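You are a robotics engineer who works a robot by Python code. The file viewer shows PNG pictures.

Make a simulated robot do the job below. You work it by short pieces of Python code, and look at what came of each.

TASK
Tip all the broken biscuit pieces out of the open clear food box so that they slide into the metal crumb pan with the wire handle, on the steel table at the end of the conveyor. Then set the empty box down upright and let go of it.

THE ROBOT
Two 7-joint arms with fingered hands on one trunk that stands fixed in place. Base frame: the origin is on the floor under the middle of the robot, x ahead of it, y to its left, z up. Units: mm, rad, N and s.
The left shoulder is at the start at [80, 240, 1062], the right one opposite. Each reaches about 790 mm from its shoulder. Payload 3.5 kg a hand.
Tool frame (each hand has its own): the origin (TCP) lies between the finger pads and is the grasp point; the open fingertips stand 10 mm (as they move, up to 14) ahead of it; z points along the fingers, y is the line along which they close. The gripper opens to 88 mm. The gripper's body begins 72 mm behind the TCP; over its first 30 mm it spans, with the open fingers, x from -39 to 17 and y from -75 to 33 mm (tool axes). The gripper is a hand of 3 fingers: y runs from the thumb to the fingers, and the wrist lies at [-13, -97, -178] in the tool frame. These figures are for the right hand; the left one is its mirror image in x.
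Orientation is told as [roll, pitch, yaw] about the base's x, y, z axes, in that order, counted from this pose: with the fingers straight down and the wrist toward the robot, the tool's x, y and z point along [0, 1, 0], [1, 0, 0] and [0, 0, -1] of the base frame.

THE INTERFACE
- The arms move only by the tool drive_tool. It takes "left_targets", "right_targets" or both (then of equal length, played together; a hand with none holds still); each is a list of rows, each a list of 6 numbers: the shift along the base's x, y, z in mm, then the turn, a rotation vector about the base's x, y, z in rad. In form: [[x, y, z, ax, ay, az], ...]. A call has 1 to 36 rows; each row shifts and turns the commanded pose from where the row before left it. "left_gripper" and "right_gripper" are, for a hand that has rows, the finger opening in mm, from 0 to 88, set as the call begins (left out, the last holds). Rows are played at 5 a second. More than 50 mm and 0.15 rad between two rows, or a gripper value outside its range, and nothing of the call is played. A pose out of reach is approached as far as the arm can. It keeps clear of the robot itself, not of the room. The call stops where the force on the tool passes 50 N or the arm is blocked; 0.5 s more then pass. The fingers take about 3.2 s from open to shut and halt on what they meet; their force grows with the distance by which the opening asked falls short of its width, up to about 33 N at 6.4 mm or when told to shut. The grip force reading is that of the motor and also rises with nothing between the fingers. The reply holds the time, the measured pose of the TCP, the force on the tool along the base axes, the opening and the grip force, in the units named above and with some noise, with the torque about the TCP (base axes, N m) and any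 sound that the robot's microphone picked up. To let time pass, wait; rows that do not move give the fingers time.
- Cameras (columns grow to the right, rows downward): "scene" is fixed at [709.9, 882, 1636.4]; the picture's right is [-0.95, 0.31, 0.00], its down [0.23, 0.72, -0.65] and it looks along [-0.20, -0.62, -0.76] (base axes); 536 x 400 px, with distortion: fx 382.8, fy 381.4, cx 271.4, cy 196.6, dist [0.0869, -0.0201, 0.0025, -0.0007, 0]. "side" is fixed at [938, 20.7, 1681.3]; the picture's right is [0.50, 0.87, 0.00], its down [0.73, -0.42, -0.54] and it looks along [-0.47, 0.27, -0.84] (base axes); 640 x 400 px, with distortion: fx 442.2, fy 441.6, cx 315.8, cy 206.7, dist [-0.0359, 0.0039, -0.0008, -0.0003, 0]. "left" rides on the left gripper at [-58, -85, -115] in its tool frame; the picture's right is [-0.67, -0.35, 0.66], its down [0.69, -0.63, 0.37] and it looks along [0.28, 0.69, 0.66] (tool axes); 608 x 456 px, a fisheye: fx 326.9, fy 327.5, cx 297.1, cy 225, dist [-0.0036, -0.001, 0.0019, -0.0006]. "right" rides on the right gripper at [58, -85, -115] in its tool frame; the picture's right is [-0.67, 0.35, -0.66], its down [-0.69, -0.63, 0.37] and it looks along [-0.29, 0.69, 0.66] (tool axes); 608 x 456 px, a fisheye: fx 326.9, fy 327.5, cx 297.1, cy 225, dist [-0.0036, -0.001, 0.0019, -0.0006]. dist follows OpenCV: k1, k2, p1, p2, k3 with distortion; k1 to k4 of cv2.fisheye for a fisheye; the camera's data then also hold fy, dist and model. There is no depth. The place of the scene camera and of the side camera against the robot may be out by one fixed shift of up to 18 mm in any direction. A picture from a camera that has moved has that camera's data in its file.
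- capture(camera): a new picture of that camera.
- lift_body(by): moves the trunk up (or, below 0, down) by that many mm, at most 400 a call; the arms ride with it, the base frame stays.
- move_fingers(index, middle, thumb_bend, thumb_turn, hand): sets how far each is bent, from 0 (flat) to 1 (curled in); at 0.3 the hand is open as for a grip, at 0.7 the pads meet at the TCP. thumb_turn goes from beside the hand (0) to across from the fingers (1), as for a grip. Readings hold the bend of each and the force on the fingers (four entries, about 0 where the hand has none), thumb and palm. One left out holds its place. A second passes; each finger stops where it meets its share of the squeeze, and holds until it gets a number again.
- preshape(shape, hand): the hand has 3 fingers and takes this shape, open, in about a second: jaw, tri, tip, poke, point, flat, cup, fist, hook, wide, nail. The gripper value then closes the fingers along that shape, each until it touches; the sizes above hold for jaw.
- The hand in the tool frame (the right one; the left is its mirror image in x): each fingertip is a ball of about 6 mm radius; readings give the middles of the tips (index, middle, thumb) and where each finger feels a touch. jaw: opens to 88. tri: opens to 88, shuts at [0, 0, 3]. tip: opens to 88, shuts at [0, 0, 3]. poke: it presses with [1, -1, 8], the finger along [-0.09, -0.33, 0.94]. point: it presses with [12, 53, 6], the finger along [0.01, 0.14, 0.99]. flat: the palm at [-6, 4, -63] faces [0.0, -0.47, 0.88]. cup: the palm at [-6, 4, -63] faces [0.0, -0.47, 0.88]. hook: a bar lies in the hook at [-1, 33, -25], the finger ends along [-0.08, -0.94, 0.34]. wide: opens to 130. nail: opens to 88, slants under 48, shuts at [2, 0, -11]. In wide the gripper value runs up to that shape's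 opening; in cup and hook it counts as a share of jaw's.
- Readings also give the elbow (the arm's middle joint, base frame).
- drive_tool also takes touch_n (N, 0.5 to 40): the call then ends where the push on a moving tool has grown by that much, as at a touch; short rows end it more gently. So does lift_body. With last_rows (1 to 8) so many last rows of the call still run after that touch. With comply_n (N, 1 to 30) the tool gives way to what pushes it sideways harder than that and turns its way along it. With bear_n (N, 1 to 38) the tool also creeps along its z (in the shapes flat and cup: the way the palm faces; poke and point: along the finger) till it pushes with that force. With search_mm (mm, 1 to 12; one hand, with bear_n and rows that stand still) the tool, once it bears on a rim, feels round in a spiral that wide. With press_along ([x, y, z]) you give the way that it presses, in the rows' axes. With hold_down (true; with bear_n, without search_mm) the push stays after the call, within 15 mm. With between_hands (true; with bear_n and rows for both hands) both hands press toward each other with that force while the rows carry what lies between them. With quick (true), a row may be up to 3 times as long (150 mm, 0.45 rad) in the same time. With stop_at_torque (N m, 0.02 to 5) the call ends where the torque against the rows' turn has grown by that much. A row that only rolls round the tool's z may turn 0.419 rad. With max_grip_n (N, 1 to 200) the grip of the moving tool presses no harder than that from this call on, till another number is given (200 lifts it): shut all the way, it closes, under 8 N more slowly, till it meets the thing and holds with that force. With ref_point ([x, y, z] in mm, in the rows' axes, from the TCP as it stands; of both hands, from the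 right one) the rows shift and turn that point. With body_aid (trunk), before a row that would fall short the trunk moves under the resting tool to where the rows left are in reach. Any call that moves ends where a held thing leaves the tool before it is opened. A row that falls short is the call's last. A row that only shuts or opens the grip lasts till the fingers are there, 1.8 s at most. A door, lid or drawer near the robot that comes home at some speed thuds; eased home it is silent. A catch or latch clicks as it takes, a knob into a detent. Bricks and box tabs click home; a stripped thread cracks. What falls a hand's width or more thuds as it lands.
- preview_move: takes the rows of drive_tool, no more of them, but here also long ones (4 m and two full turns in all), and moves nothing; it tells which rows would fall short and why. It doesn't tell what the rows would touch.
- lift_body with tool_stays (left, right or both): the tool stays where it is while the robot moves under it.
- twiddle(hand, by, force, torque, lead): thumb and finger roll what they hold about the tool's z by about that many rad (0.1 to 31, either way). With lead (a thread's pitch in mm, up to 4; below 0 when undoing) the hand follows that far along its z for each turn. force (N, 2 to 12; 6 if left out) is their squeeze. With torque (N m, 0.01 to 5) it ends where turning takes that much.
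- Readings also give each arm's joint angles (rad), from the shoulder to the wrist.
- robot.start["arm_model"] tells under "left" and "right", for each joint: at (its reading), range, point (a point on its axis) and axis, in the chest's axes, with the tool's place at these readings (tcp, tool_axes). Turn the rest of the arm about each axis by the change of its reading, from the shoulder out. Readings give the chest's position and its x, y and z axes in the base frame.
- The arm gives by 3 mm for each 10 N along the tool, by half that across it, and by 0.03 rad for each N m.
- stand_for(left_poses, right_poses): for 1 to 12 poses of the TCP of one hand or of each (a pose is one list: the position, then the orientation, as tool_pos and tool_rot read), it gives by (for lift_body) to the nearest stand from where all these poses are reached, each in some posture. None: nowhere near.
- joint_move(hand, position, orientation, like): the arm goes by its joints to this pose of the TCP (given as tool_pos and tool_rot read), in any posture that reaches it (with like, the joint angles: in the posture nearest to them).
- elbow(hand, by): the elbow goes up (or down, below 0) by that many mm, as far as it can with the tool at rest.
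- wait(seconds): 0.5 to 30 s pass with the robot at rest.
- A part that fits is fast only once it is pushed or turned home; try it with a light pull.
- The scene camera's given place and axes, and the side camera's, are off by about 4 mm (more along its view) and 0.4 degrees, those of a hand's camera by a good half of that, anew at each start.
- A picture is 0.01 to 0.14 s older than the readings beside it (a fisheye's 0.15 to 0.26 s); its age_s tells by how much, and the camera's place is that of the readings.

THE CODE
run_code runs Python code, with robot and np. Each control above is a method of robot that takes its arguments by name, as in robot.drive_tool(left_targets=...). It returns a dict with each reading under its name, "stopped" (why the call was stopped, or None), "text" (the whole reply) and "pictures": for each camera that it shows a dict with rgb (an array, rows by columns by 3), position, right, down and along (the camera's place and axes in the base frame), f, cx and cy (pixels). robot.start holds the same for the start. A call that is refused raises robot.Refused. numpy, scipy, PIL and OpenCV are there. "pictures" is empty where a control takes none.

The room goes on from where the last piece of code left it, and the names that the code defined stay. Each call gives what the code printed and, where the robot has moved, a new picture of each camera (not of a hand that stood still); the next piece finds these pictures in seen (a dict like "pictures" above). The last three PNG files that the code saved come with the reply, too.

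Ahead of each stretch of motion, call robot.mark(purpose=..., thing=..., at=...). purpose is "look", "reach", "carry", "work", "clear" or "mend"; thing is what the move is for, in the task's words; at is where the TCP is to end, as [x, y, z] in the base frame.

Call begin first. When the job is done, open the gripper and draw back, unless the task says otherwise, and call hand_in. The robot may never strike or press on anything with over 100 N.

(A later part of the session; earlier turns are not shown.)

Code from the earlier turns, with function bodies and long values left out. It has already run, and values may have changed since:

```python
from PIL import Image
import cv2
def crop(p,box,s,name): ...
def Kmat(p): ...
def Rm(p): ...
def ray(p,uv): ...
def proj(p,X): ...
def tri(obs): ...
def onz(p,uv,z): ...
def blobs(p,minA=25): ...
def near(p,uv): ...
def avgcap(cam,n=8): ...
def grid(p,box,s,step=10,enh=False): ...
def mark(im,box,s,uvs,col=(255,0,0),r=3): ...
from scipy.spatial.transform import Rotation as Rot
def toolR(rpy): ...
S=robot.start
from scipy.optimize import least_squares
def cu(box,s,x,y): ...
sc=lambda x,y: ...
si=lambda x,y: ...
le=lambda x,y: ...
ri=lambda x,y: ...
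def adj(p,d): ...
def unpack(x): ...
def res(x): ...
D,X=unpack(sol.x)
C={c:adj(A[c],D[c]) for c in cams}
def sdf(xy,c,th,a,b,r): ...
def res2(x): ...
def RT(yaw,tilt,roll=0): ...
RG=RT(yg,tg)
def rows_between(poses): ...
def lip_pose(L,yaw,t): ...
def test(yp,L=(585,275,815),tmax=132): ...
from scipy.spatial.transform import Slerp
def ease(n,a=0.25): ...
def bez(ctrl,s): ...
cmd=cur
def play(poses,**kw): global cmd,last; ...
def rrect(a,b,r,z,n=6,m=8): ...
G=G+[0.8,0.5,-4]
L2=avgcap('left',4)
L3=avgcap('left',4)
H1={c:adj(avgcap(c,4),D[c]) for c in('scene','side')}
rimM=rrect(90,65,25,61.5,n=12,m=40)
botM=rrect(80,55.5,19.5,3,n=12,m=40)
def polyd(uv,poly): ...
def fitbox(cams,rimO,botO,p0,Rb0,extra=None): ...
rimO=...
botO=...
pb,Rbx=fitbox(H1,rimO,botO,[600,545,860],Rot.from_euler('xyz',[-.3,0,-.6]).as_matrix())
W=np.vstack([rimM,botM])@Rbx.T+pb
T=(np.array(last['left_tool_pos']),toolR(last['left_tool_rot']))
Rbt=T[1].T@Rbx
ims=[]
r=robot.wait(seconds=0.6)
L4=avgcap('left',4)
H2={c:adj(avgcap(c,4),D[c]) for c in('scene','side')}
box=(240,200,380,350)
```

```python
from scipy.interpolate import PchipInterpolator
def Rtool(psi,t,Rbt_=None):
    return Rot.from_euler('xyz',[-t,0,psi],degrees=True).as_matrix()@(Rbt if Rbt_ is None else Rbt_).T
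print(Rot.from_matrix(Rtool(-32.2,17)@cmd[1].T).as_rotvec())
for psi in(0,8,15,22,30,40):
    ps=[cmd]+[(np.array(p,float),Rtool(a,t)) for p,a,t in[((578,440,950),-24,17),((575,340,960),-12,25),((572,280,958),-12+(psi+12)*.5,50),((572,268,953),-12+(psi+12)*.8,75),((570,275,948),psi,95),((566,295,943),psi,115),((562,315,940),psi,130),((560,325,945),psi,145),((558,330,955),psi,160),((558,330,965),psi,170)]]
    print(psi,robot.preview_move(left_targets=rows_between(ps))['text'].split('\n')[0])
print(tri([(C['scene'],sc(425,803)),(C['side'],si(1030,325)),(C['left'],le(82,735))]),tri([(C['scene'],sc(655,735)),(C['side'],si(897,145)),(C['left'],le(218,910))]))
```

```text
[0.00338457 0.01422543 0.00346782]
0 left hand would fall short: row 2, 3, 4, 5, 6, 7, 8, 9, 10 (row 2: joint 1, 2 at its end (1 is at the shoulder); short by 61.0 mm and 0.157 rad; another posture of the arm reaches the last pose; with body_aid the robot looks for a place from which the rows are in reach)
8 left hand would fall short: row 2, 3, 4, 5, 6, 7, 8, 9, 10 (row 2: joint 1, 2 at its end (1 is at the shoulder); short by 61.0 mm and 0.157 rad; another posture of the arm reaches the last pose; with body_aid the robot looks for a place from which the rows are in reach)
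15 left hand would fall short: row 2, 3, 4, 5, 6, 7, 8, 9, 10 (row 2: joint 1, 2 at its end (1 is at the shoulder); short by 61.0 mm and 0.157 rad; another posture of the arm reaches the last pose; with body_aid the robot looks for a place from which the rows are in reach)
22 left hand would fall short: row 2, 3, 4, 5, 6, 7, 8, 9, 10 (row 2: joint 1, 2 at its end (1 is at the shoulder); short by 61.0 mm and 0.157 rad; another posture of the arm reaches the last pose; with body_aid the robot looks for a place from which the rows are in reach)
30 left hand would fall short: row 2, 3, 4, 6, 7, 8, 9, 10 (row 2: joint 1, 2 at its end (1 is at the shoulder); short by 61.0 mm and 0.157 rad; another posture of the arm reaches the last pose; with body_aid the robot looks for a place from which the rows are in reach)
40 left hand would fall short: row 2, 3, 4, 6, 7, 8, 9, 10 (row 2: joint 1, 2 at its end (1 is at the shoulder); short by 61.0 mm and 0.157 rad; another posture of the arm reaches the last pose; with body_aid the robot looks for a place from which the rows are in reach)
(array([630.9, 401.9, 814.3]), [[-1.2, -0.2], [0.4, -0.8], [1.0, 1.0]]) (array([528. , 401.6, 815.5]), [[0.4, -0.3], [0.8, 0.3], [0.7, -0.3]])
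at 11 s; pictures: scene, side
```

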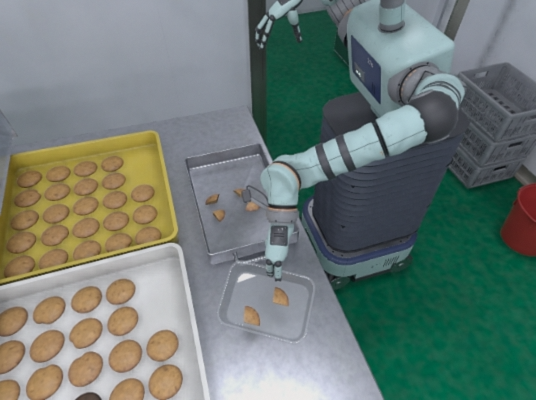

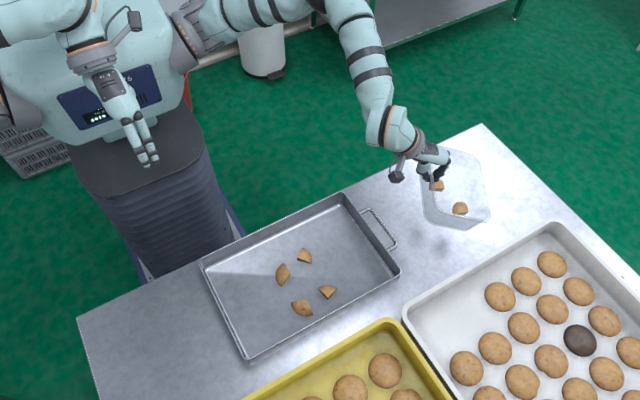

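```python
AM=S['arm_model']['left']; q0=np.array(AM['at']); lim=np.array(AM['range']); Pj=np.array(AM['point']); Aj=np.array(AM['axis']); Aj/=np.linalg.norm(Aj,axis=1)[:,None]
def fk(q,st=None):
    st=st or last
    R=np.array(st['chest axes']).T; t=np.array(st['chest position'],float); pts=[]
    for i in range(7):
        pts.append(R@Pj[i]+t); Ri=Rot.from_rotvec(Aj[i]*(q[i]-q0[i])).as_matrix(); t=t+R@(Pj[i]-Ri@Pj[i]); R=R@Ri
    return R@np.array(AM['tcp'])+t,R@np.array(AM['tool_axes']).T,np.array(pts)
qn=np.array(last['left_joint angles']); f=fk(qn); print(f[0],f[2].round(),Rot.from_matrix(f[1]@T[1].T).as_rotvec())
def ik(pose,q,ez=None):
    def g(x):
        p,R,pts=fk(x); r=np.r_[p-pose[0],300*Rot.from_matrix(R@pose[1].T).as_rotvec(),0.05*(x-q)]
        return r if ez is None else np.r_[r,0.2*(pts[3,2]-ez)]
    s=least_squares(g,q); return s.x,np.abs(s.fun[:6]).max()
psi=15
way=[((578,440,950),-24,17),((575,340,960),-12,25),((572,280,958),-12+(psi+12)*.5,50),((572,268,953),-12+(psi+12)*.8,75),((570,275,948),psi,95),((566,295,943),psi,115),((562,315,940),psi,130),((560,325,945),psi,145),((558,330,955),psi,160)]
for ez in(1200,1100,1000,920):
    q=qn.copy(); print('elbow z',ez)
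    for p,a,t in [(cmd[0],-32.2,17)]+way:
        q,e=ik((np.array(p,float),Rtool(a,t)),q,ez); print('  ',t,q.round(2),round(e,1),fk(q)[2][3].round(),fk(q)[2][5].round())
```

```text
[576.6704115  506.24838347 920.24544476] [[  83.  172. 1063.]
 [  69.  238. 1073.]
 [ 120.  300. 1115.]
 [ 261.  436. 1198.]
 [ 354.  439. 1173.]
 [ 524.  403. 1087.]
 [ 537.  438. 1046.]] [ 0.00167453 -0.00261011 -0.00034045]
elbow z 1200
   17 [-0.87  2.51  0.68  1.38  1.79 -1.3   2.15] 0.0 [ 269.  426. 1200.] [ 530.  403. 1081.]
   17 [-0.92  2.55  0.95  1.41  1.95 -1.73  2.46] 0.0 [ 281.  413. 1200.] [ 543.  330. 1116.]
   25 [-0.94  2.74  1.08  1.29  2.34 -2.03  2.78] 0.0 [ 312.  365. 1200.] [ 568.  248. 1141.]
   50 [-0.94  2.75  1.06  1.15  2.75 -1.91  2.76] 0.0 [ 314.  362. 1200.] [ 585.  274. 1160.]
   75 [-0.92  2.63  0.91  1.19  3.05 -1.59  2.49] 0.0 [ 294.  395. 1200.] [ 571.  349. 1139.]
   95 [-0.88  2.56  0.66  1.26  3.45 -1.37  2.09] 0.0 [ 279.  415. 1200.] [ 546.  412. 1095.]
   115 [-0.91  2.83  0.02  1.18  4.57 -1.75  1.59] 0.3 [ 317.  364. 1192.] [ 531.  473. 1034.]
   130 [-1.11  2.78  0.11  1.06  4.85 -2.02  1.61] 1.8 [ 320.  388. 1150.] [520. 508. 983.]
   145 [-1.3   2.78  0.22  0.94  5.19 -2.31  1.75] 3.6 [ 321.  397. 1111.] [515. 521. 938.]
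   160 [-1.44  2.81  0.3   0.86  5.65 -2.67  2.02] 5.3 [ 323.  396. 1078.] [512. 516. 898.]
elbow z 1100
   17 [-1.75  2.4   2.    1.37  1.46 -1.84  2.18] 0.0 [ 252.  474. 1100.] [ 530.  403. 1081.]
   17 [-1.65  2.53  2.06  1.41  1.71 -2.31  2.6 ] 0.0 [ 281.  448. 1100.] [ 543.  330. 1116.]
   25 [-1.52  2.74  2.06  1.29  2.36 -2.9   3.34] 0.0 [ 324.  394. 1100.] [ 568.  248. 1141.]
   50 [-1.52  2.77  2.15  1.15  2.55 -2.67  3.36] 0.0 [ 328.  388. 1100.] [ 585.  274. 1160.]
   75 [-1.61  2.6   2.11  1.19  2.56 -2.08  2.99] 0.0 [ 298.  430. 1100.] [ 571.  349. 1139.]
   95 [-1.71  2.45  2.01  1.25  2.73 -1.65  2.63] 0.0 [ 264.  464. 1100.] [ 546.  412. 1095.]
   115 [-1.7   2.4   1.73  1.15  3.22 -1.52  2.14] 0.0 [ 252.  474. 1100.] [ 531.  473. 1034.]
   130 [-1.58  2.45  1.28  1.    3.84 -1.68  1.82] 0.0 [ 266.  462. 1100.] [523. 510. 981.]
   145 [-1.35  2.79  0.25  0.87  5.22 -2.35  1.81] 0.0 [ 322.  397. 1099.] [520. 523. 933.]
   160 [-1.49  2.83  0.33  0.77  5.71 -2.71  2.1 ] 1.7 [ 323.  395. 1065.] [518. 518. 893.]
elbow z 1000
   17 [-2.2   2.71  2.87  1.39  1.11 -2.19  2.03] 0.0 [ 258.  450. 1000.] [ 530.  403. 1081.]
   17 [-2.04  2.84  2.84  1.43  1.47 -2.82  2.62] 0.0 [ 294.  414. 1000.] [ 543.  330. 1116.]
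   25 [-1.58  2.76  2.16  1.29  2.52 -3.14  3.54] 3.1 [ 325.  393. 1087.] [ 569.  250. 1138.]
   50 [-1.64  2.83  2.38  1.17  2.83 -3.14  3.79] 2.7 [ 331.  383. 1074.] [ 583.  275. 1158.]
   75 [-1.93  2.92  2.93  1.21  2.82 -3.14  3.85] 0.4 [ 316.  389. 1011.] [ 571.  349. 1139.]
   95 [-2.12  2.78  2.93  1.27  2.43 -2.23  3.08] 0.0 [ 276.  434. 1000.] [ 546.  412. 1095.]
   115 [-2.25  2.67  2.84  1.17  2.67 -1.89  2.62] 0.0 [ 246.  460. 1000.] [ 531.  473. 1034.]
   130 [-2.28  2.64  2.7   1.02  3.   -1.84  2.33] 0.0 [ 240.  465. 1000.] [523. 510. 981.]
   145 [-2.22  2.64  2.46  0.86  3.43 -1.91  2.12] 0.0 [ 248.  459. 1000.] [520. 523. 933.]
   160 [-2.1   2.68  2.1   0.72  3.99 -2.09  2.02] 0.0 [ 265.  444. 1000.] [520. 519. 891.]
elbow z 920
   17 [-2.12  3.32  3.64  1.39  0.16 -2.08  1.32] 0.1 [305. 319. 923.] [ 530.  403. 1081.]
   17 [-2.02  3.4   3.54  1.43  0.21 -2.44  1.67] 0.4 [324. 284. 935.] [ 542.  329. 1116.]
   25 [-1.83  3.6   3.59  1.32  0.6  -3.14  2.48] 1.2 [343. 213. 963.] [ 567.  248. 1140.]
   50 [-1.48  3.77  4.24  1.18  0.31 -3.14  2.61] 3.9 [ 353.  152. 1030.] [ 581.  273. 1157.]
   75 [-1.32  3.71  4.68  1.2   0.33 -3.14  2.65] 5.3 [ 360.  162. 1066.] [ 569.  347. 1134.]
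   95 [-1.26  3.61  4.99  1.24  0.4  -3.14  2.62] 5.8 [ 366.  188. 1083.] [ 547.  411. 1090.]
   115 [-1.24  3.39  5.34  1.12  0.36 -3.14  2.52] 6.1 [ 369.  249. 1096.] [ 536.  473. 1028.]
   130 [-1.31  3.18  5.65  0.94  0.29 -3.14  2.49] 6.3 [ 360.  310. 1088.] [530. 512. 974.]
   145 [-1.45  3.01  6.04  0.7   0.2  -3.14  2.56] 8.2 [ 342.  360. 1061.] [531. 528. 925.]
   160 [-2.07  3.06  6.73 -0.32 -0.13 -2.73  2.72] 0.0 [273. 375. 920.] [520. 519. 891.]
at 11 s; pictures: none, as the robot has not moved
```

```python
def rodr(a,t):
    K=np.array([[0,-a[2],a[1]],[a[2],0,-a[0]],[-a[1],a[0],0]]); return np.eye(3)+np.sin(t)*K+(1-np.cos(t))*K@K
CH=(np.array(last['chest axes']).T,np.array(last['chest position'],float)); TCPm=np.array(AM['tcp']); TAm=np.array(AM['tool_axes']).T
def fkj(q):
    R,t=CH; pts=np.zeros((7,3)); ax=np.zeros((7,3))
    for i in range(7):
        pts[i]=R@Pj[i]+t; ax[i]=R@Aj[i]; Ri=rodr(Aj[i],q[i]-q0[i]); t=t+R@(Pj[i]-Ri@Pj[i]); R=R@Ri
    p=R@TCPm+t; J=np.vstack([np.cross(ax,p-pts).T,300*ax.T]); return p,R@TAm,pts,J
def logR(R): return cv2.Rodrigues(R)[0].ravel()
def marg(q): return np.minimum(q-lim[:,0],lim[:,1]-q)
def ikm(pose,q,it=25,k=0.15):
    q=q.copy()
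    for i in range(it):
        p,R,pts,J=fkj(q); e=np.r_[pose[0]-p,300*logR(pose[1]@R.T)]
        Jp=J.T@np.linalg.inv(J@J.T+25*np.eye(6))
        g=np.exp(-(q-lim[:,0])/.12)-np.exp(-(lim[:,1]-q)/.12); n=np.linalg.svd(J)[2][-1]; gn=n@g/(np.abs(g).max()+.05)
        dq=Jp@e+(k*n*gn if i<it-4 else 0); m=np.abs(dq).max()
        q+=dq*min(1,.2/(m+1e-9))
    return q,np.abs(e).max()
def boxR(alpha,head,t):
    # pour direction in box frame at angle 90+alpha; heading in the world
    return Rot.from_euler('z',head,degrees=True).as_matrix()@Rot.from_euler('y',t,degrees=True).as_matrix()@Rot.from_euler('z',-(90+alpha),degrees=True).as_matrix()
tcpB=Rbx.T@(T[0]-pb)
def lipB(alpha):
    d=np.array([np.cos(np.radians(90+alpha)),np.sin(np.radians(90+alpha)),0]); s=rimM@d; return rimM[s>s.max()-.5].mean(0)
import itertools
for alpha,head in itertools.product((0,20,35,50,65,90),(90,110,130,150,170)):
    Rf=boxR(alpha,head,120); pf=np.array([570,285,825])-Rf@(lipB(alpha)-tcpB)
    h0=-32+90+alpha
    q=qn.copy(); out=[]
    Ra=boxR(alpha,h0+(head-h0)*.2,40)@Rbt.T
    sl=Slerp([0,1],Rot.from_matrix([cmd[1],Ra]))
    pa=pf+[20,0,20]
    for s in(.25,.5,.75): q,e=ikm((cmd[0]+(pa-cmd[0])*s,sl(s).as_matrix()),q)
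    for t in range(40,151,10):
        f=min(1,.2+(t-40)/70*.8)
        q,e=ikm((pf+np.array([20,0,20])*max(0,(120-t)/80),boxR(alpha,h0+(head-h0)*f,t)@Rbt.T),q); m=marg(q); out.append('%5.2f/%d%s'%(m.min(),m.argmin()+1,'!' if e>2 else ' '))
    print(alpha,head,pf.round(),' '.join(out),fkj(q)[2][5].round())
```

```text
0 90 [570. 335. 937.] -0.12/2  -0.13/2  -0.15/2  -0.16/2  -0.20/1  -0.32/1  -0.42/1  -0.53/1  -0.61/1! -0.69/5! -0.73/1! -0.89/5! [554. 514. 908.]
0 110 [553. 332. 937.] -0.08/2  -0.07/2  -0.06/2  -0.01/2  -0.10/5  -0.20/5  -0.29/5  -0.41/5  -0.57/5  -0.72/5  -0.86/1  -0.99/1  [496. 524. 907.]
0 130 [538. 323. 937.] -0.06/2  -0.04/2   0.01/2   0.04/5  -0.02/5  -0.07/5  -0.12/5  -0.22/5  -0.50/5  -0.78/5  -1.00/5  -1.14/5  [419. 484. 907.]
0 150 [527. 310. 937.] -0.05/2  -0.02/2   0.05/2   0.08/5   0.08/5   0.12/5   0.20/5   0.30/7  -0.47/5  -1.45/5  -1.57/5  -1.58/5  [360. 421. 907.]
0 170 [521. 293. 937.] -0.08/2  -0.04/2   0.04/2   0.07/7   0.07/7   0.10/7   0.15/7   0.08/2   0.19/4   0.21/4   0.23/2   0.09/1  [326. 341. 907.]
20 90 [596. 343. 951.] -0.04/2  -0.02/2   0.00/2   0.02/2  -0.04/1  -0.17/1  -0.31/1  -0.45/1  -0.59/1  -0.71/1  -0.72/1  -0.76/1! [548. 532. 919.]
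20 110 [575. 348. 951.]  0.02/2   0.05/2   0.09/2   0.14/2   0.11/5   0.00/5  -0.13/5  -0.29/5  -0.52/5  -0.73/5  -0.89/5  -1.02/1  [468. 518. 919.]
20 130 [553. 346. 951.]  0.07/2   0.11/2   0.17/2   0.23/2   0.29/5   0.27/5   0.24/5   0.15/5  -0.43/5  -0.98/5  -1.25/5  -1.37/5  [395. 469. 919.]
20 150 [533. 337. 951.]  0.10/2   0.14/2   0.20/2   0.25/2   0.26/7   0.27/2   0.22/2   0.17/2   0.30/4   0.33/4   0.37/1   0.19/1  [342. 398. 919.]
20 170 [518. 321. 951.]  0.08/2   0.11/2   0.12/2   0.10/2   0.04/2  -0.09/2  -0.22/2  -0.18/2   0.01/5   0.13/4   0.18/4   0.09/2  [318. 313. 919.]
35 90 [567. 344. 954.]  0.14/2   0.19/2   0.23/2   0.27/2   0.20/5  -0.01/5  -0.22/5  -0.43/5  -0.61/5  -0.76/5  -0.89/1  -1.01/1  [486. 526. 914.]
35 110 [547. 340. 954.]  0.17/2   0.23/2   0.29/2   0.35/2   0.40/2   0.36/5   0.16/5  -0.19/5  -0.63/5  -0.94/5  -1.14/5  -1.26/5  [409. 483. 914.]
35 130 [529. 328. 954.]  0.17/2   0.23/2   0.27/7   0.27/7   0.27/7   0.32/7   0.27/2   0.33/2   0.35/4   0.37/4   0.41/4   0.46/4  [351. 416. 914.]
35 150 [517. 312. 954.]  0.11/7   0.09/7   0.08/7   0.06/7  -0.06/2  -0.27/2  -0.16/2  -0.02/2   0.12/4   0.16/4   0.22/4   0.11/1  [319. 333. 914.]
35 170 [511. 292. 954.]  0.01/7  -0.02/7  -0.07/7  -0.19/2  -0.43/2  -0.64/2  -0.52/2  -0.49/5  -0.15/5   0.11/4   0.02/2  -0.07/2  [318. 244. 914.]
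50 90 [537. 342. 950.]  0.27/2   0.35/2   0.42/2   0.48/2   0.51/2   0.19/5  -0.25/5  -0.58/5  -0.82/5  -0.98/5  -1.11/5  -1.21/5  [424. 502. 897.]
50 110 [520. 327. 950.]  0.13/7   0.16/7   0.19/7   0.24/7   0.29/7   0.37/7   0.44/4   0.44/4   0.45/4   0.49/4   0.52/4   0.56/4  [358. 439. 897.]
50 130 [508. 308. 950.] -0.03/7  -0.07/7  -0.14/7  -0.24/7  -0.36/7  -0.57/7  -0.92/7  -1.43/7  -1.94/7  -2.31/7  -2.55/7  -2.71/7  [319. 357. 897.]
50 150 [504. 285. 950.] -0.15/7  -0.23/7  -0.39/7  -0.66/7  -0.91/7  -1.18/7  -1.46/7  -1.71/7  -1.77/7  -1.65/1  -1.76/1  -1.85/1  [309. 267. 897.]
50 170 [508. 263. 950.] -0.22/7  -0.31/7  -0.47/7  -0.90/7  -1.36/7  -1.70/7  -2.03/7  -2.33/7  -2.18/7  -1.55/1  -1.62/1  -1.69/1  [331. 179. 897.]
65 90 [510. 336. 939.] -0.01/7   0.06/7   0.15/7   0.26/7   0.40/4   0.47/4   0.53/4   0.61/4   0.60/5   0.59/5   0.57/5   0.55/5  [371. 467. 870.]
65 110 [496. 312. 939.] -0.21/7  -0.21/7  -0.22/7  -0.27/7  -0.39/7  -0.63/7   0.14/7   0.25/4   0.28/4   0.32/4   0.37/4   0.41/4  [321. 388. 870.]
65 130 [491. 286. 939.] -0.39/7  -0.49/7  -0.58/7  -0.69/7  -0.84/7  -1.05/7  -1.28/7  -1.49/7  -1.65/7  -1.77/7  -1.87/1  -1.97/1  [301. 297. 870.]
65 150 [496. 259. 939.] -0.50/7  -0.68/7  -0.90/7  -1.10/7  -1.29/7  -1.43/7  -1.36/7  -1.39/1  -1.48/1  -1.57/1  -1.65/1  -1.74/1  [313. 204. 870.]
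65 170 [509. 235. 939.] -0.52/7  -0.71/7  -1.02/7  -1.38/7  -1.72/7  -2.04/7  -2.37/7  -2.70/7  -3.00/7  -3.27/7  -3.48/7  -3.60/7  [356. 121. 870.]
90 90 [513. 319. 909.] -0.42/7  -0.43/7  -0.53/7  -0.74/7  -1.09/7  -1.54/7  -2.00/7  -2.42/7  -2.56/7  -2.69/7  -2.81/7  -2.92/7  [355. 392. 807.]
90 110 [505. 297. 909.] -0.60/7  -0.59/7  -0.67/7  -0.80/7  -0.98/7  -1.20/7  -1.44/7  -1.68/7  -1.82/7  -1.94/7  -2.09/7  -2.26/7  [331. 312. 807.]
90 130 [505. 274. 909.] -0.80/7  -0.84/7  -0.82/7  -0.91/7  -1.02/7  -1.15/7  -1.29/7  -1.42/7  -1.54/7  -1.64/7  -1.74/7  -1.85/7  [336. 229. 807.]
90 150 [512. 253. 909.] -0.91/7  -1.12/7  -1.27/7  -1.17/7  -1.10/1  -1.19/1  -1.28/1  -1.36/1  -1.45/1  -1.53/1  -1.60/1  -1.70/7  [369. 152. 807.]
90 170 [527. 235. 909.] -0.92/7  -1.17/7  -1.45/7  -1.74/7  -2.01/7  -2.24/7  -2.39/7  -2.26/7  -2.13/7  -2.13/7  -2.04/7  -1.80/7  [427.  91. 807.]
at 11 s; pictures: none, as the robot has not moved
```

```python
def plan(alpha,head,L=(595,280,822),tmax=160,tl=118):
    Rf=boxR(alpha,head,tl); pf=np.array(L)-Rf@(lipB(alpha)-tcpB); h0=-32+90+alpha
    Ra=boxR(alpha,h0+(head-h0)*.1,40)@Rbt.T; sl=Slerp([0,1],Rot.from_matrix([cmd[1],Ra]))
    off=np.array([25,-35,15]); pa=pf+off+[0,20,0]
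    ps=[(cmd[0]+(pa-cmd[0])*s+[0,0,dz],sl(s).as_matrix()) for s,dz in((.33,15),(.66,12))]
    for t in range(40,tmax+1,10):
        f=min(1,.1+(t-40)/70*.9)
        ps.append((pf+off*np.clip((tl-t)/40,0,1)+[0,20*(t==40),0],boxR(alpha,h0+(head-h0)*f,t)@Rbt.T))
    return ps
for alpha,head in((20,150),(25,145),(25,155),(30,140),(30,150),(35,130),(35,140),(40,125),(40,135),(45,120),(45,130)):
    ps=plan(alpha,head); q=qn.copy(); Q=[]
    for p in ps: q,e=ikm(p,q); Q.append(q)
    Q=np.array(Q)
    print(alpha,head,'marg',min(marg(q).min() for q in Q).round(2),'q6',np.abs(Q[:,5]).min().round(2),'step',np.abs(np.diff(Q,axis=0)).max().round(2),robot.preview_move(left_targets=rows_between([cmd]+ps+ps[-2::-1]+[cmd,(G,RG)]))['text'].split('\n')[0])
```

```text
20 150 marg -0.01 q6 0.22 step 0.43 every row is in reach
25 145 marg -0.0 q6 0.13 step 0.42 every row is in reach
25 155 marg -0.12 q6 0.1 step 0.45 left hand would fall short: row 9, 10, 11, 12, 21, 22, 23 (row 9: joint 2, 7 at its end (1 is at the shoulder); short by 5.0 mm and 0.122 rad; another posture of the arm reaches the last pose; with body_aid the robot looks for a place from which the rows are in reach)
30 140 marg -0.0 q6 0.03 step 0.42 every row is in reach
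30 150 marg -0.17 q6 0.19 step 0.43 left hand would fall short: row 9, 10, 11, 12, 13, 21, 22, 23, 24, 25, 26, 27, 28 (row 9: joint 2, 7 at its end (1 is at the shoulder); short by 10.0 mm and 0.209 rad; another posture of the arm reaches the last pose; with body_aid the robot looks for a place from which the rows are in reach)
35 130 marg -0.01 q6 0.06 step 0.38 every row is in reach
35 140 marg -0.09 q6 0.15 step 0.47 left hand would fall short: row 9, 10, 11, 22, 23, 24, 25 (row 9: joint 2, 7 at its end (1 is at the shoulder); short by 8.0 mm and 0.157 rad; another posture of the arm reaches the last pose; with body_aid the robot looks for a place from which the rows are in reach)
40 125 marg -1.91 q6 0.03 step 1.14 left hand would fall short: row 10 (row 10: joint 1, 7 at its end (1 is at the shoulder); short by 11.0 mm and 0.192 rad; another posture of the arm reaches the last pose; with body_aid the robot looks for a place from which the rows are in reach)
40 135 marg -1.98 q6 0.1 step 0.64 left hand would fall short: row 8, 9, 10, 11, 12, 22, 23, 24, 25, 26, 27, 28 (row 8: joint 2, 7 at its end (1 is at the shoulder); short by 5.0 mm and 0.105 rad; another posture of the arm reaches the last pose; with body_aid the robot looks for a place from which the rows are in reach)
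45 120 marg -1.93 q6 0.01 step 1.07 left hand would fall short: row 10, 11, 12, 13 (row 10: joint 1, 7 at its end (1 is at the shoulder); short by 12.0 mm and 0.192 rad; another posture of the arm reaches the last pose; with body_aid the robot looks for a place from which the rows are in reach)
45 130 marg -1.95 q6 0.04 step 0.67 left hand would fall short: row 7, 8, 9, 10, 11, 12, 13, 14, 22, 23, 24, 25, 26, 27, 28, 29, 30 (row 7: joint 2, 7 at its end (1 is at the shoulder); short by 2.0 mm and 0.087 rad; another posture of the arm reaches the last pose; with body_aid the robot looks for a place from which the rows are in reach)
at 11 s; pictures: scene, side
```

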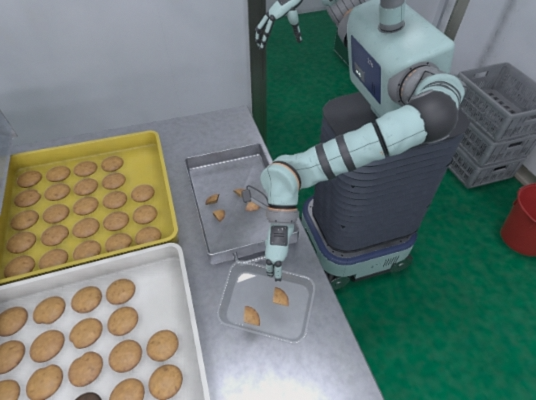

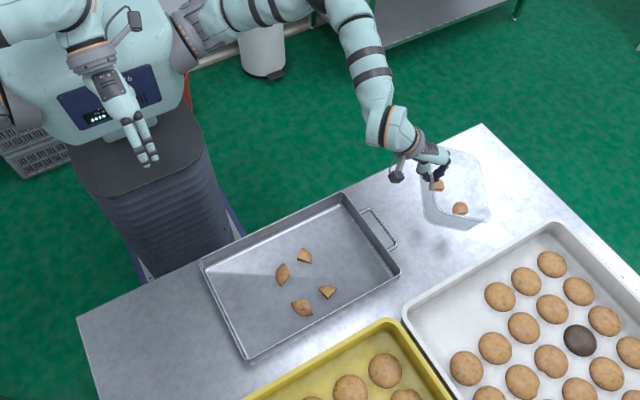

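```python
shell=np.vstack([rimM[::3]*f+botM[::3]*(1-f)-np.array([0,0,3*(1-f)]) for f in np.linspace(0,1,6)])
obst={'pan+y':([464,362,780],[696,366,831]),'pan-x':([462,15,780],[466,365,831]),'pan+x':([694,15,780],[698,365,831]),'handle':([524,365,810],[635,406,822]),'floor':([434,-257,700],[1200,836,784]),'pieces':([525,130,780],[670,245,799]),'trays':([750,-140,780],[1100,740,845])}
def clear(W):
    o={}
    for k,(a,b) in obst.items(): o[k]=np.linalg.norm(np.maximum(0,np.maximum(np.array(a)-W,W-np.array(b))),axis=1).min()
    k=min(o,key=o.get); return round(o[k]),k
def boxW(pose,back=0):
    Wt=(shell-tcpB)@(Rbt@Rot.from_euler('x',back,degrees=True).as_matrix()).T
    return Wt@pose[1].T+pose[0]
def plan2(alpha,head,L=(585,282,822),tmax=160,tl=118):
    Rf=boxR(alpha,head,tl); pf=np.array(L)-Rf@(lipB(alpha)-tcpB); h0=-32+90+alpha
    Ra=boxR(alpha,h0+(head-h0)*.1,40)@Rbt.T; sl=Slerp([0,1],Rot.from_matrix([cmd[1],Ra]))
    off=PchipInterpolator([40,60,80,95,118,170],[[12,55,25],[8,10,32],[5,-10,32],[4,-12,28],[0,0,0],[0,0,0]]); pa=pf+off(40)
    ps=[(cmd[0]+(pa-cmd[0])*s+[0,0,dz],sl(s).as_matrix()) for s,dz in((.33,8),(.66,8))]
    for t in range(40,tmax+1,10):
        f=min(1,.1+(t-40)/65*.9)
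        ps.append((pf+off(t),boxR(alpha,h0+(head-h0)*f,t)@Rbt.T))
    return ps
for alpha,head in((20,150),(25,148),(30,140),(35,135)):
    ps=plan2(alpha,head); q=qn.copy()
    print(alpha,head,robot.preview_move(left_targets=rows_between([cmd]+ps+ps[-2::-1]+[cmd,(G,RG)]))['text'].split('\n')[0])
    for t,p in zip(range(20,170,10),ps):
        q,e=ikm(p,q); pts=fkj(q)[2]; print(' ',t,p[0].round(),q.round(2),marg(q).min().round(2),pts[3].round(),pts[5].round(),clear(boxW(p)),clear(boxW(p,30)))
```

```text
] [ 511.  361. 1177.] (17, 'pan+y') (49, 'handle')
  70 [558. 329. 982.] [-0.67  2.33  0.85  1.59  2.49 -1.3   2.74] 0.23 [ 222.  455. 1218.] [ 492.  370. 1169.] (23, 'pan+y') (28, 'pan+y')
  80 [557. 321. 982.] [-0.45  2.32  0.56  1.73  2.51 -1.    2.78] 0.22 [ 202.  458. 1232.] [ 467.  376. 1155.] (28, 'pan+y') (28, 'pan+y')
  90 [556. 320. 980.] [-0.22  2.37  0.23  1.89  2.51 -0.61  2.79] 0.2 [ 187.  449. 1254.] [ 438.  378. 1133.] (32, 'pan+y') (32, 'pan+y')
  100 [555. 321. 973.] [-0.14  2.48  0.    2.04  2.51 -0.15  2.76] 0.09 [ 186.  427. 1276.] [ 408.  372. 1102.] (30, 'pan+y') (28, 'pan+y')
  110 [553. 328. 957.] [-0.22  2.43 -0.02  2.13  2.57  0.21  2.51] 0.13 [ 191.  439. 1262.] [ 384.  376. 1058.] (17, 'pan+y') (9, 'pan+y')
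  120 [552. 331. 950.] [-0.37  2.23  0.11  2.14  2.46  0.39  2.36] 0.33 [ 181.  481. 1215.] [ 370.  387. 1020.] (18, 'pan+y') (1, 'pan+y')
  130 [552. 331. 950.] [-0.69  2.14  0.38  2.11  2.16  0.58  2.43] 0.4 [ 180.  497. 1183.] [362. 392. 987.] (29, 'pan+y') (3, 'pan+y')
  140 [552. 331. 950.] [-0.85  2.27  0.37  2.07  1.86  0.97  2.55] 0.3 [ 212.  481. 1183.] [359. 394. 952.] (42, 'pan+y') (7, 'pan+y')
  150 [552. 331. 950.] [-1.    2.4   0.38  2.    1.69  1.36  2.53] 0.15 [ 247.  461. 1172.] [361. 392. 918.] (57, 'pan+y') (14, 'pan+y')
  160 [552. 331. 950.] [-1.14  2.53  0.41  1.9   1.56  1.72  2.45] 0.01 [ 278.  440. 1152.] [369. 388. 884.] (73, 'pan+y') (23, 'pan+y')
25 148 left hand would fall short: row 10, 21 (row 10: joint 2, 7 at its end (1 is at the shoulder); short by 17.0 mm and 0.175 rad; another posture of the arm reaches the last pose; with body_aid the robot looks for a place from which the rows are in reach)
  20 [574. 466. 943.] [-0.88  2.42  0.9   1.45  1.89 -1.48  2.24] 0.15 [ 251.  443. 1200.] [ 521.  384. 1121.] (64, 'floor') (87, 'handle')
  30 [567. 424. 964.] [-0.83  2.39  0.96  1.5   2.03 -1.55  2.33] 0.17 [ 243.  446. 1207.] [ 514.  366. 1150.] (71, 'floor') (91, 'handle')
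  40 [560. 381. 976.] [-0.8   2.38  1.01  1.56  2.14 -1.57  2.44] 0.19 [ 238.  447. 1211.] [ 504.  348. 1169.] (53, 'handle') (85, 'pan+y')
  50 [558. 355. 981.] [-0.78  2.37  1.01  1.56  2.28 -1.54  2.58] 0.19 [ 237.  447. 1213.] [ 503.  346. 1176.] (29, 'handle') (70, 'handle')
  60 [556. 336. 983.] [-0.71  2.35  0.94  1.61  2.35 -1.41  2.69] 0.22 [ 227.  452. 1218.] [ 493.  351. 1176.] (19, 'pan+y') (49, 'handle')
  70 [555. 323. 983.] [-0.55  2.33  0.73  1.7   2.39 -1.18  2.76] 0.24 [ 212.  455. 1228.] [ 475.  358. 1167.] (24, 'pan+y') (28, 'pan+y')
  80 [553. 316. 983.] [-0.3   2.36  0.4   1.83  2.42 -0.86  2.79] 0.21 [ 195.  449. 1249.] [ 451.  363. 1152.] (28, 'pan+y') (28, 'pan+y')
  90 [553. 314. 981.] [-0.14  2.44  0.12  1.97  2.41 -0.47  2.81] 0.13 [ 184.  433. 1271.] [ 425.  365. 1131.] (35, 'pan+y') (33, 'pan+y')
  100 [552. 315. 975.] [-0.12  2.59 -0.06  2.1   2.47 -0.01  2.73] -0.02 [ 191.  401. 1294.] [ 398.  359. 1100.] (34, 'pan+y') (29, 'pan+y')
  110 [549. 322. 959.] [-0.21  2.49 -0.04  2.18  2.65  0.32  2.35] 0.08 [ 196.  426. 1271.] [ 376.  365. 1056.] (22, 'pan+y') (10, 'pan+y')
  120 [548. 326. 951.] [-0.37  2.27  0.1   2.19  2.51  0.5   2.22] 0.29 [ 187.  473. 1223.] [ 363.  376. 1018.] (23, 'pan+y') (4, 'pan+y')
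  130 [548. 326. 951.] [-0.69  2.16  0.37  2.15  2.25  0.67  2.26] 0.36 [ 184.  494. 1185.] [356. 380. 985.] (35, 'pan+y') (7, 'pan+y')
  140 [548. 326. 951.] [-0.85  2.28  0.38  2.11  1.94  1.03  2.41] 0.29 [ 215.  479. 1184.] [353. 382. 951.] (47, 'pan+y') (12, 'pan+y')
  150 [548. 326. 951.] [-1.    2.41  0.4   2.03  1.75  1.4   2.41] 0.15 [ 249.  459. 1172.] [356. 380. 917.] (62, 'pan+y') (18, 'pan+y')
  160 [548. 326. 951.] [-1.14  2.53  0.43  1.94  1.6   1.75  2.35] 0.01 [ 280.  439. 1152.] [363. 376. 885.] (75, 'pan+x') (27, 'pan+y')
30 140 every row is in reach
  20 [574. 465. 944.] [-0.87  2.41  0.89  1.47  1.87 -1.46  2.25] 0.16 [ 249.  445. 1201.] [ 518.  384. 1121.] (64, 'floor') (88, 'handle')
  30 [568. 423. 964.] [-0.81  2.37  0.95  1.54  1.98 -1.51  2.35] 0.19 [ 239.  449. 1207.] [ 507.  365. 1149.] (71, 'floor') (90, 'handle')
  40 [561. 379. 977.] [-0.77  2.35  0.99  1.62  2.08 -1.51  2.47] 0.22 [ 231.  452. 1212.] [ 494.  346. 1166.] (52, 'handle') (83, 'pan+y')
  50 [559. 353. 982.] [-0.74  2.34  0.98  1.63  2.19 -1.46  2.58] 0.22 [ 228.  453. 1215.] [ 491.  344. 1173.] (30, 'handle') (69, 'handle')
  60 [557. 334. 984.] [-0.67  2.32  0.9   1.68  2.25 -1.33  2.68] 0.25 [ 219.  457. 1218.] [ 480.  348. 1172.] (18, 'pan+y') (49, 'handle')
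  70 [555. 321. 984.] [-0.52  2.3   0.72  1.76  2.28 -1.12  2.74] 0.26 [ 205.  461. 1226.] [ 464.  355. 1163.] (24, 'pan+y') (28, 'pan+y')
  80 [554. 314. 984.] [-0.3   2.32  0.41  1.87  2.28 -0.81  2.77] 0.23 [ 190.  456. 1243.] [ 443.  361. 1148.] (25, 'pan+y') (25, 'pan+y')
  90 [553. 312. 982.] [-0.14  2.4   0.13  1.99  2.28 -0.44  2.77] 0.16 [ 181.  441. 1265.] [ 421.  366. 1126.] (35, 'pan+y') (29, 'pan+y')
  100 [552. 314. 976.] [-0.12  2.54 -0.05  2.1   2.35  0.01  2.66] 0.03 [ 188.  414. 1286.] [ 397.  366. 1096.] (37, 'pan+y') (24, 'pan+y')
  110 [550. 321. 959.] [-0.22  2.41 -0.03  2.16  2.55  0.29  2.27] 0.15 [ 189.  444. 1258.] [ 378.  376. 1052.] (27, 'pan+y') (9, 'pan+y')
  120 [549. 324. 952.] [-0.41  2.19  0.15  2.15  2.41  0.41  2.17] 0.37 [ 177.  488. 1206.] [ 366.  388. 1014.] (29, 'pan+y') (5, 'pan+y')
  130 [549. 324. 952.] [-0.7   2.16  0.36  2.11  2.07  0.63  2.35] 0.4 [ 183.  496. 1183.] [360. 393. 982.] (41, 'pan+y') (9, 'pan+y')
  140 [549. 324. 952.] [-0.86  2.28  0.36  2.06  1.81  1.01  2.46] 0.29 [ 215.  479. 1183.] [359. 394. 949.] (53, 'pieces') (15, 'pan+y')
  150 [549. 324. 952.] [-1.01  2.41  0.38  1.99  1.65  1.39  2.45] 0.14 [ 249.  460. 1171.] [361. 392. 916.] (68, 'pan+y') (22, 'pan+y')
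  160 [549. 324. 952.] [-1.14  2.53  0.42  1.9   1.54  1.74  2.39] 0.01 [ 279.  440. 1151.] [368. 386. 884.] (78, 'pan+x') (30, 'pan+y')
35 135 every row is in reach
  20 [572. 463. 944.] [-0.85  2.39  0.88  1.5   1.84 -1.45  2.28] 0.17 [ 245.  448. 1202.] [ 513.  382. 1120.] (65, 'floor') (88, 'handle')
  30 [564. 419. 964.] [-0.78  2.35  0.93  1.6   1.94 -1.49  2.4 ] 0.22 [ 232.  454. 1209.] [ 497.  361. 1146.] (72, 'floor') (87, 'handle')
  40 [556. 373. 978.] [-0.73  2.32  0.96  1.7   2.   -1.47  2.54] 0.25 [ 222.  458. 1214.] [ 479.  339. 1162.] (49, 'handle') (79, 'pan+y')
  50 [554. 347. 982.] [-0.68  2.31  0.94  1.73  2.1  -1.39  2.64] 0.26 [ 218.  459. 1217.] [ 473.  337. 1168.] (30, 'handle') (67, 'handle')
  60 [552. 328. 985.] [-0.59  2.29  0.83  1.78  2.14 -1.24  2.71] 0.28 [ 208.  462. 1222.] [ 462.  340. 1166.] (20, 'pan+y') (49, 'pan+y')
  70 [550. 316. 985.] [-0.43  2.28  0.63  1.86  2.15 -1.03  2.78] 0.22 [ 195.  464. 1230.] [ 447.  346. 1157.] (23, 'pan+y') (28, 'pan+y')
  80 [549. 308. 985.] [-0.21  2.33  0.31  1.96  2.14 -0.7   2.8 ] 0.2 [ 182.  454. 1251.] [ 429.  353. 1142.] (24, 'pan+y') (26, 'pan+y')
  90 [548. 307. 983.] [-0.09  2.45  0.05  2.05  2.13 -0.31  2.8 ] 0.12 [ 178.  432. 1275.] [ 409.  360. 1120.] (36, 'pan+y') (28, 'pan+y')
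  100 [547. 308. 976.] [-0.12  2.57 -0.09  2.14  2.35  0.12  2.52] -0.01 [ 189.  405. 1292.] [ 388.  363. 1089.] (40, 'pan+y') (22, 'pan+y')
  110 [545. 315. 960.] [-0.22  2.38 -0.03  2.18  2.55  0.34  2.12] 0.19 [ 186.  451. 1252.] [ 371.  375. 1046.] (33, 'pan+y') (10, 'pan+y')
  120 [544. 318. 953.] [-0.44  2.16  0.18  2.16  2.39  0.44  2.07] 0.35 [ 173.  493. 1198.] [ 361.  387. 1009.] (36, 'pan+y') (7, 'pan+y')
  130 [544. 318. 953.] [-0.71  2.16  0.35  2.12  2.01  0.68  2.3 ] 0.39 [ 185.  495. 1184.] [356. 392. 977.] (41, 'pieces') (12, 'pan+y')
  140 [544. 318. 953.] [-0.87  2.29  0.36  2.07  1.77  1.06  2.4 ] 0.28 [ 217.  478. 1182.] [355. 393. 945.] (53, 'pieces') (19, 'pan+y')
  150 [544. 318. 953.] [-1.02  2.42  0.38  2.    1.63  1.43  2.39] 0.13 [ 251.  459. 1170.] [358. 390. 913.] (72, 'pieces') (26, 'pan+y')
  160 [544. 318. 953.] [-1.15  2.54  0.42  1.91  1.51  1.77  2.34] 0.0 [ 280.  439. 1150.] [365. 383. 882.] (81, 'pan+x') (34, 'pan+y')
at 11 s; pictures: scene, side
```

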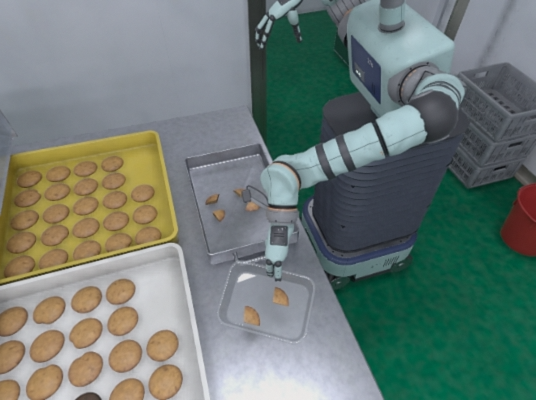

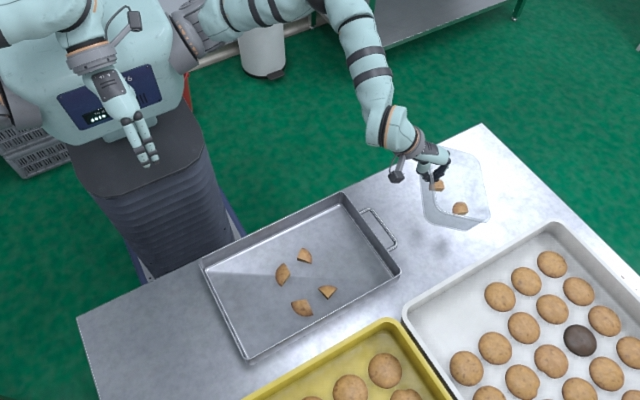

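```python
from scipy.interpolate import CubicSpline
from scipy.spatial.transform import RotationSpline
def smooth(ps,n,a=0.2,w=280):
    d=np.array(rows_between(ps)); u=np.r_[0,np.cumsum(np.hypot(np.linalg.norm(d[:,:3],axis=1),w*np.linalg.norm(d[:,3:],axis=1)))]; u/=u[-1]
    cs=PchipInterpolator(u,[p[0] for p in ps]); rs=RotationSpline(u,Rot.from_matrix([p[1] for p in ps]))
    return [(cs(min(s,1)),rs(min(s,1)).as_matrix()) for s in ease(n,a)[1:]]
alpha,head=32,135
liftpose=cmd
PS=plan2(alpha,head); ts=list(range(20,170,10))
st1=smooth([cmd]+PS[:ts.index(90)+1],24)
pv=robot.preview_move(left_targets=rows_between([cmd]+st1+smooth(PS[ts.index(90):ts.index(150)+1],12,0.01)))['text']; print(pv)
print([clear(boxW(p)) for p in st1])
if pv.startswith('every'):
    robot.mark(purpose='carry',thing='open clear food box, over the metal crumb pan',at=st1[-1][0].round().tolist())
    r=play(st1)
```

```text
every row is in reach
left fingertips at the last pose, as now bent (base frame): [[553.0, 327.0, 956.0], [550.0, 313.0, 951.0], [544.0, 322.0, 959.0]]
[(52, 'floor'), (54, 'floor'), (57, 'floor'), (60, 'floor'), (64, 'floor'), (68, 'floor'), (71, 'floor'), (72, 'floor'), (67, 'handle'), (53, 'handle'), (39, 'handle'), (31, 'handle'), (29, 'pan+y'), (19, 'pan+y'), (19, 'pan+y'), (22, 'pan+y'), (23, 'pan+y'), (22, 'pan+y'), (21, 'pan+y'), (26, 'pan+y'), (30, 'pan+y'), (33, 'pan+y'), (34, 'pan+y'), (35, 'pan+y')]
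24 rows, max 19.8 0.092
stopped None
time_s: 16.1
left_tool_pos: [551.3, 312.5, 984.6]
left_tool_rot: [-0.796, 1.05, 1.514]
left_force: [0.5, 0.0, -0.7]
left_moment: [-0.02, 0.01, -0.02]
left_gripper_width: 0.1
left_grip_force: 33.1
left_shape: jaw
left_bend: [0.7, 0.72, 0.68, 1.0]
left_finger forces: [22.5, 10.3, 0.0, 0.0, 31.6, 0.0]
left_fingertips: [[-5.4, 4.3, 3.7], [8.9, 1.8, 2.0], [-1.5, -5.0, 1.8]]
left_touch: [[-5.8, 1.3, 3.1], [7.4, -0.8, 1.8], [-0.9, -2.7, 2.1]]
left_joint angles: [-0.576, 2.089, 0.777, 1.963, 1.957, -0.798, 3.023]
left_elbow: [166.4, 496.2, 1192.7]
left joints allow a turn about the tool's z of: [0.0, -0.698]
trunk travel left (down, up): [-153.0, 301.0]
chest position: [46.0, 1.0, 1071.2]
chest axes: [[0.9708, -0.0003, -0.2399], [0.0, 1.0, -0.0013], [0.2399, 0.0012, 0.9708]]
aim [553.5 311.9 982.6] rot err [-0.001  0.    -0.001]
at 16 s; pictures: scene, left, side
```

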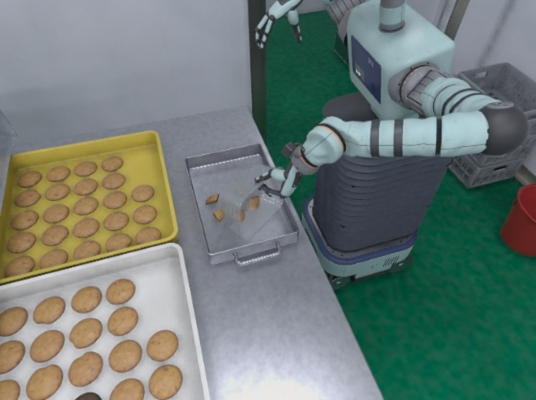

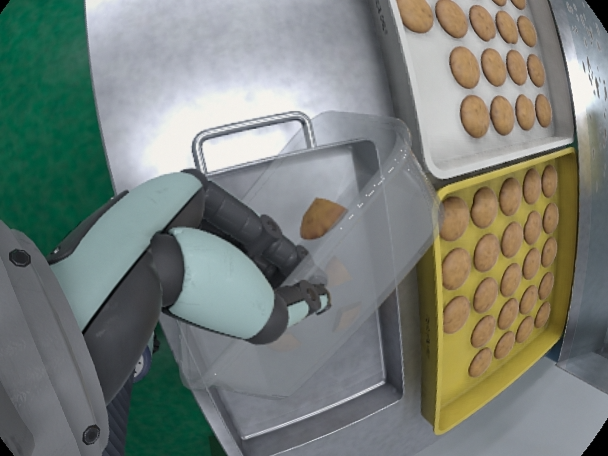

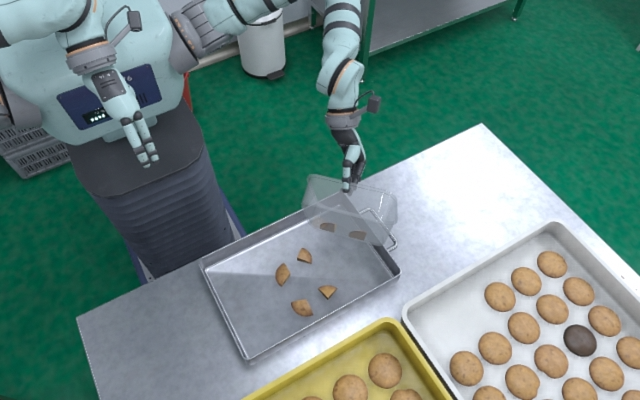

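```python
H3={c:adj(avgcap(c,5),D[c]) for c in('scene','side')}; H3['left']=avgcap('left',3); H3['right']=adj(avgcap('right',4),D['right'])
Image.fromarray(np.hstack([grid(H3['scene'],(195,150,305,260),7,enh=(70,190)),grid(H3['side'],(295,160,405,270),7,enh=(90,240))])).save('a.png')
Image.fromarray(grid(H3['right'],(0,0,260,260),3,enh=(60,255))).save('b.png')
Image.fromarray(grid(H3['left'],(150,100,460,410),3,enh=(70,220))).save('c.png')
```

```text
at 16 s; pictures: a.png, b.png, c.png
```

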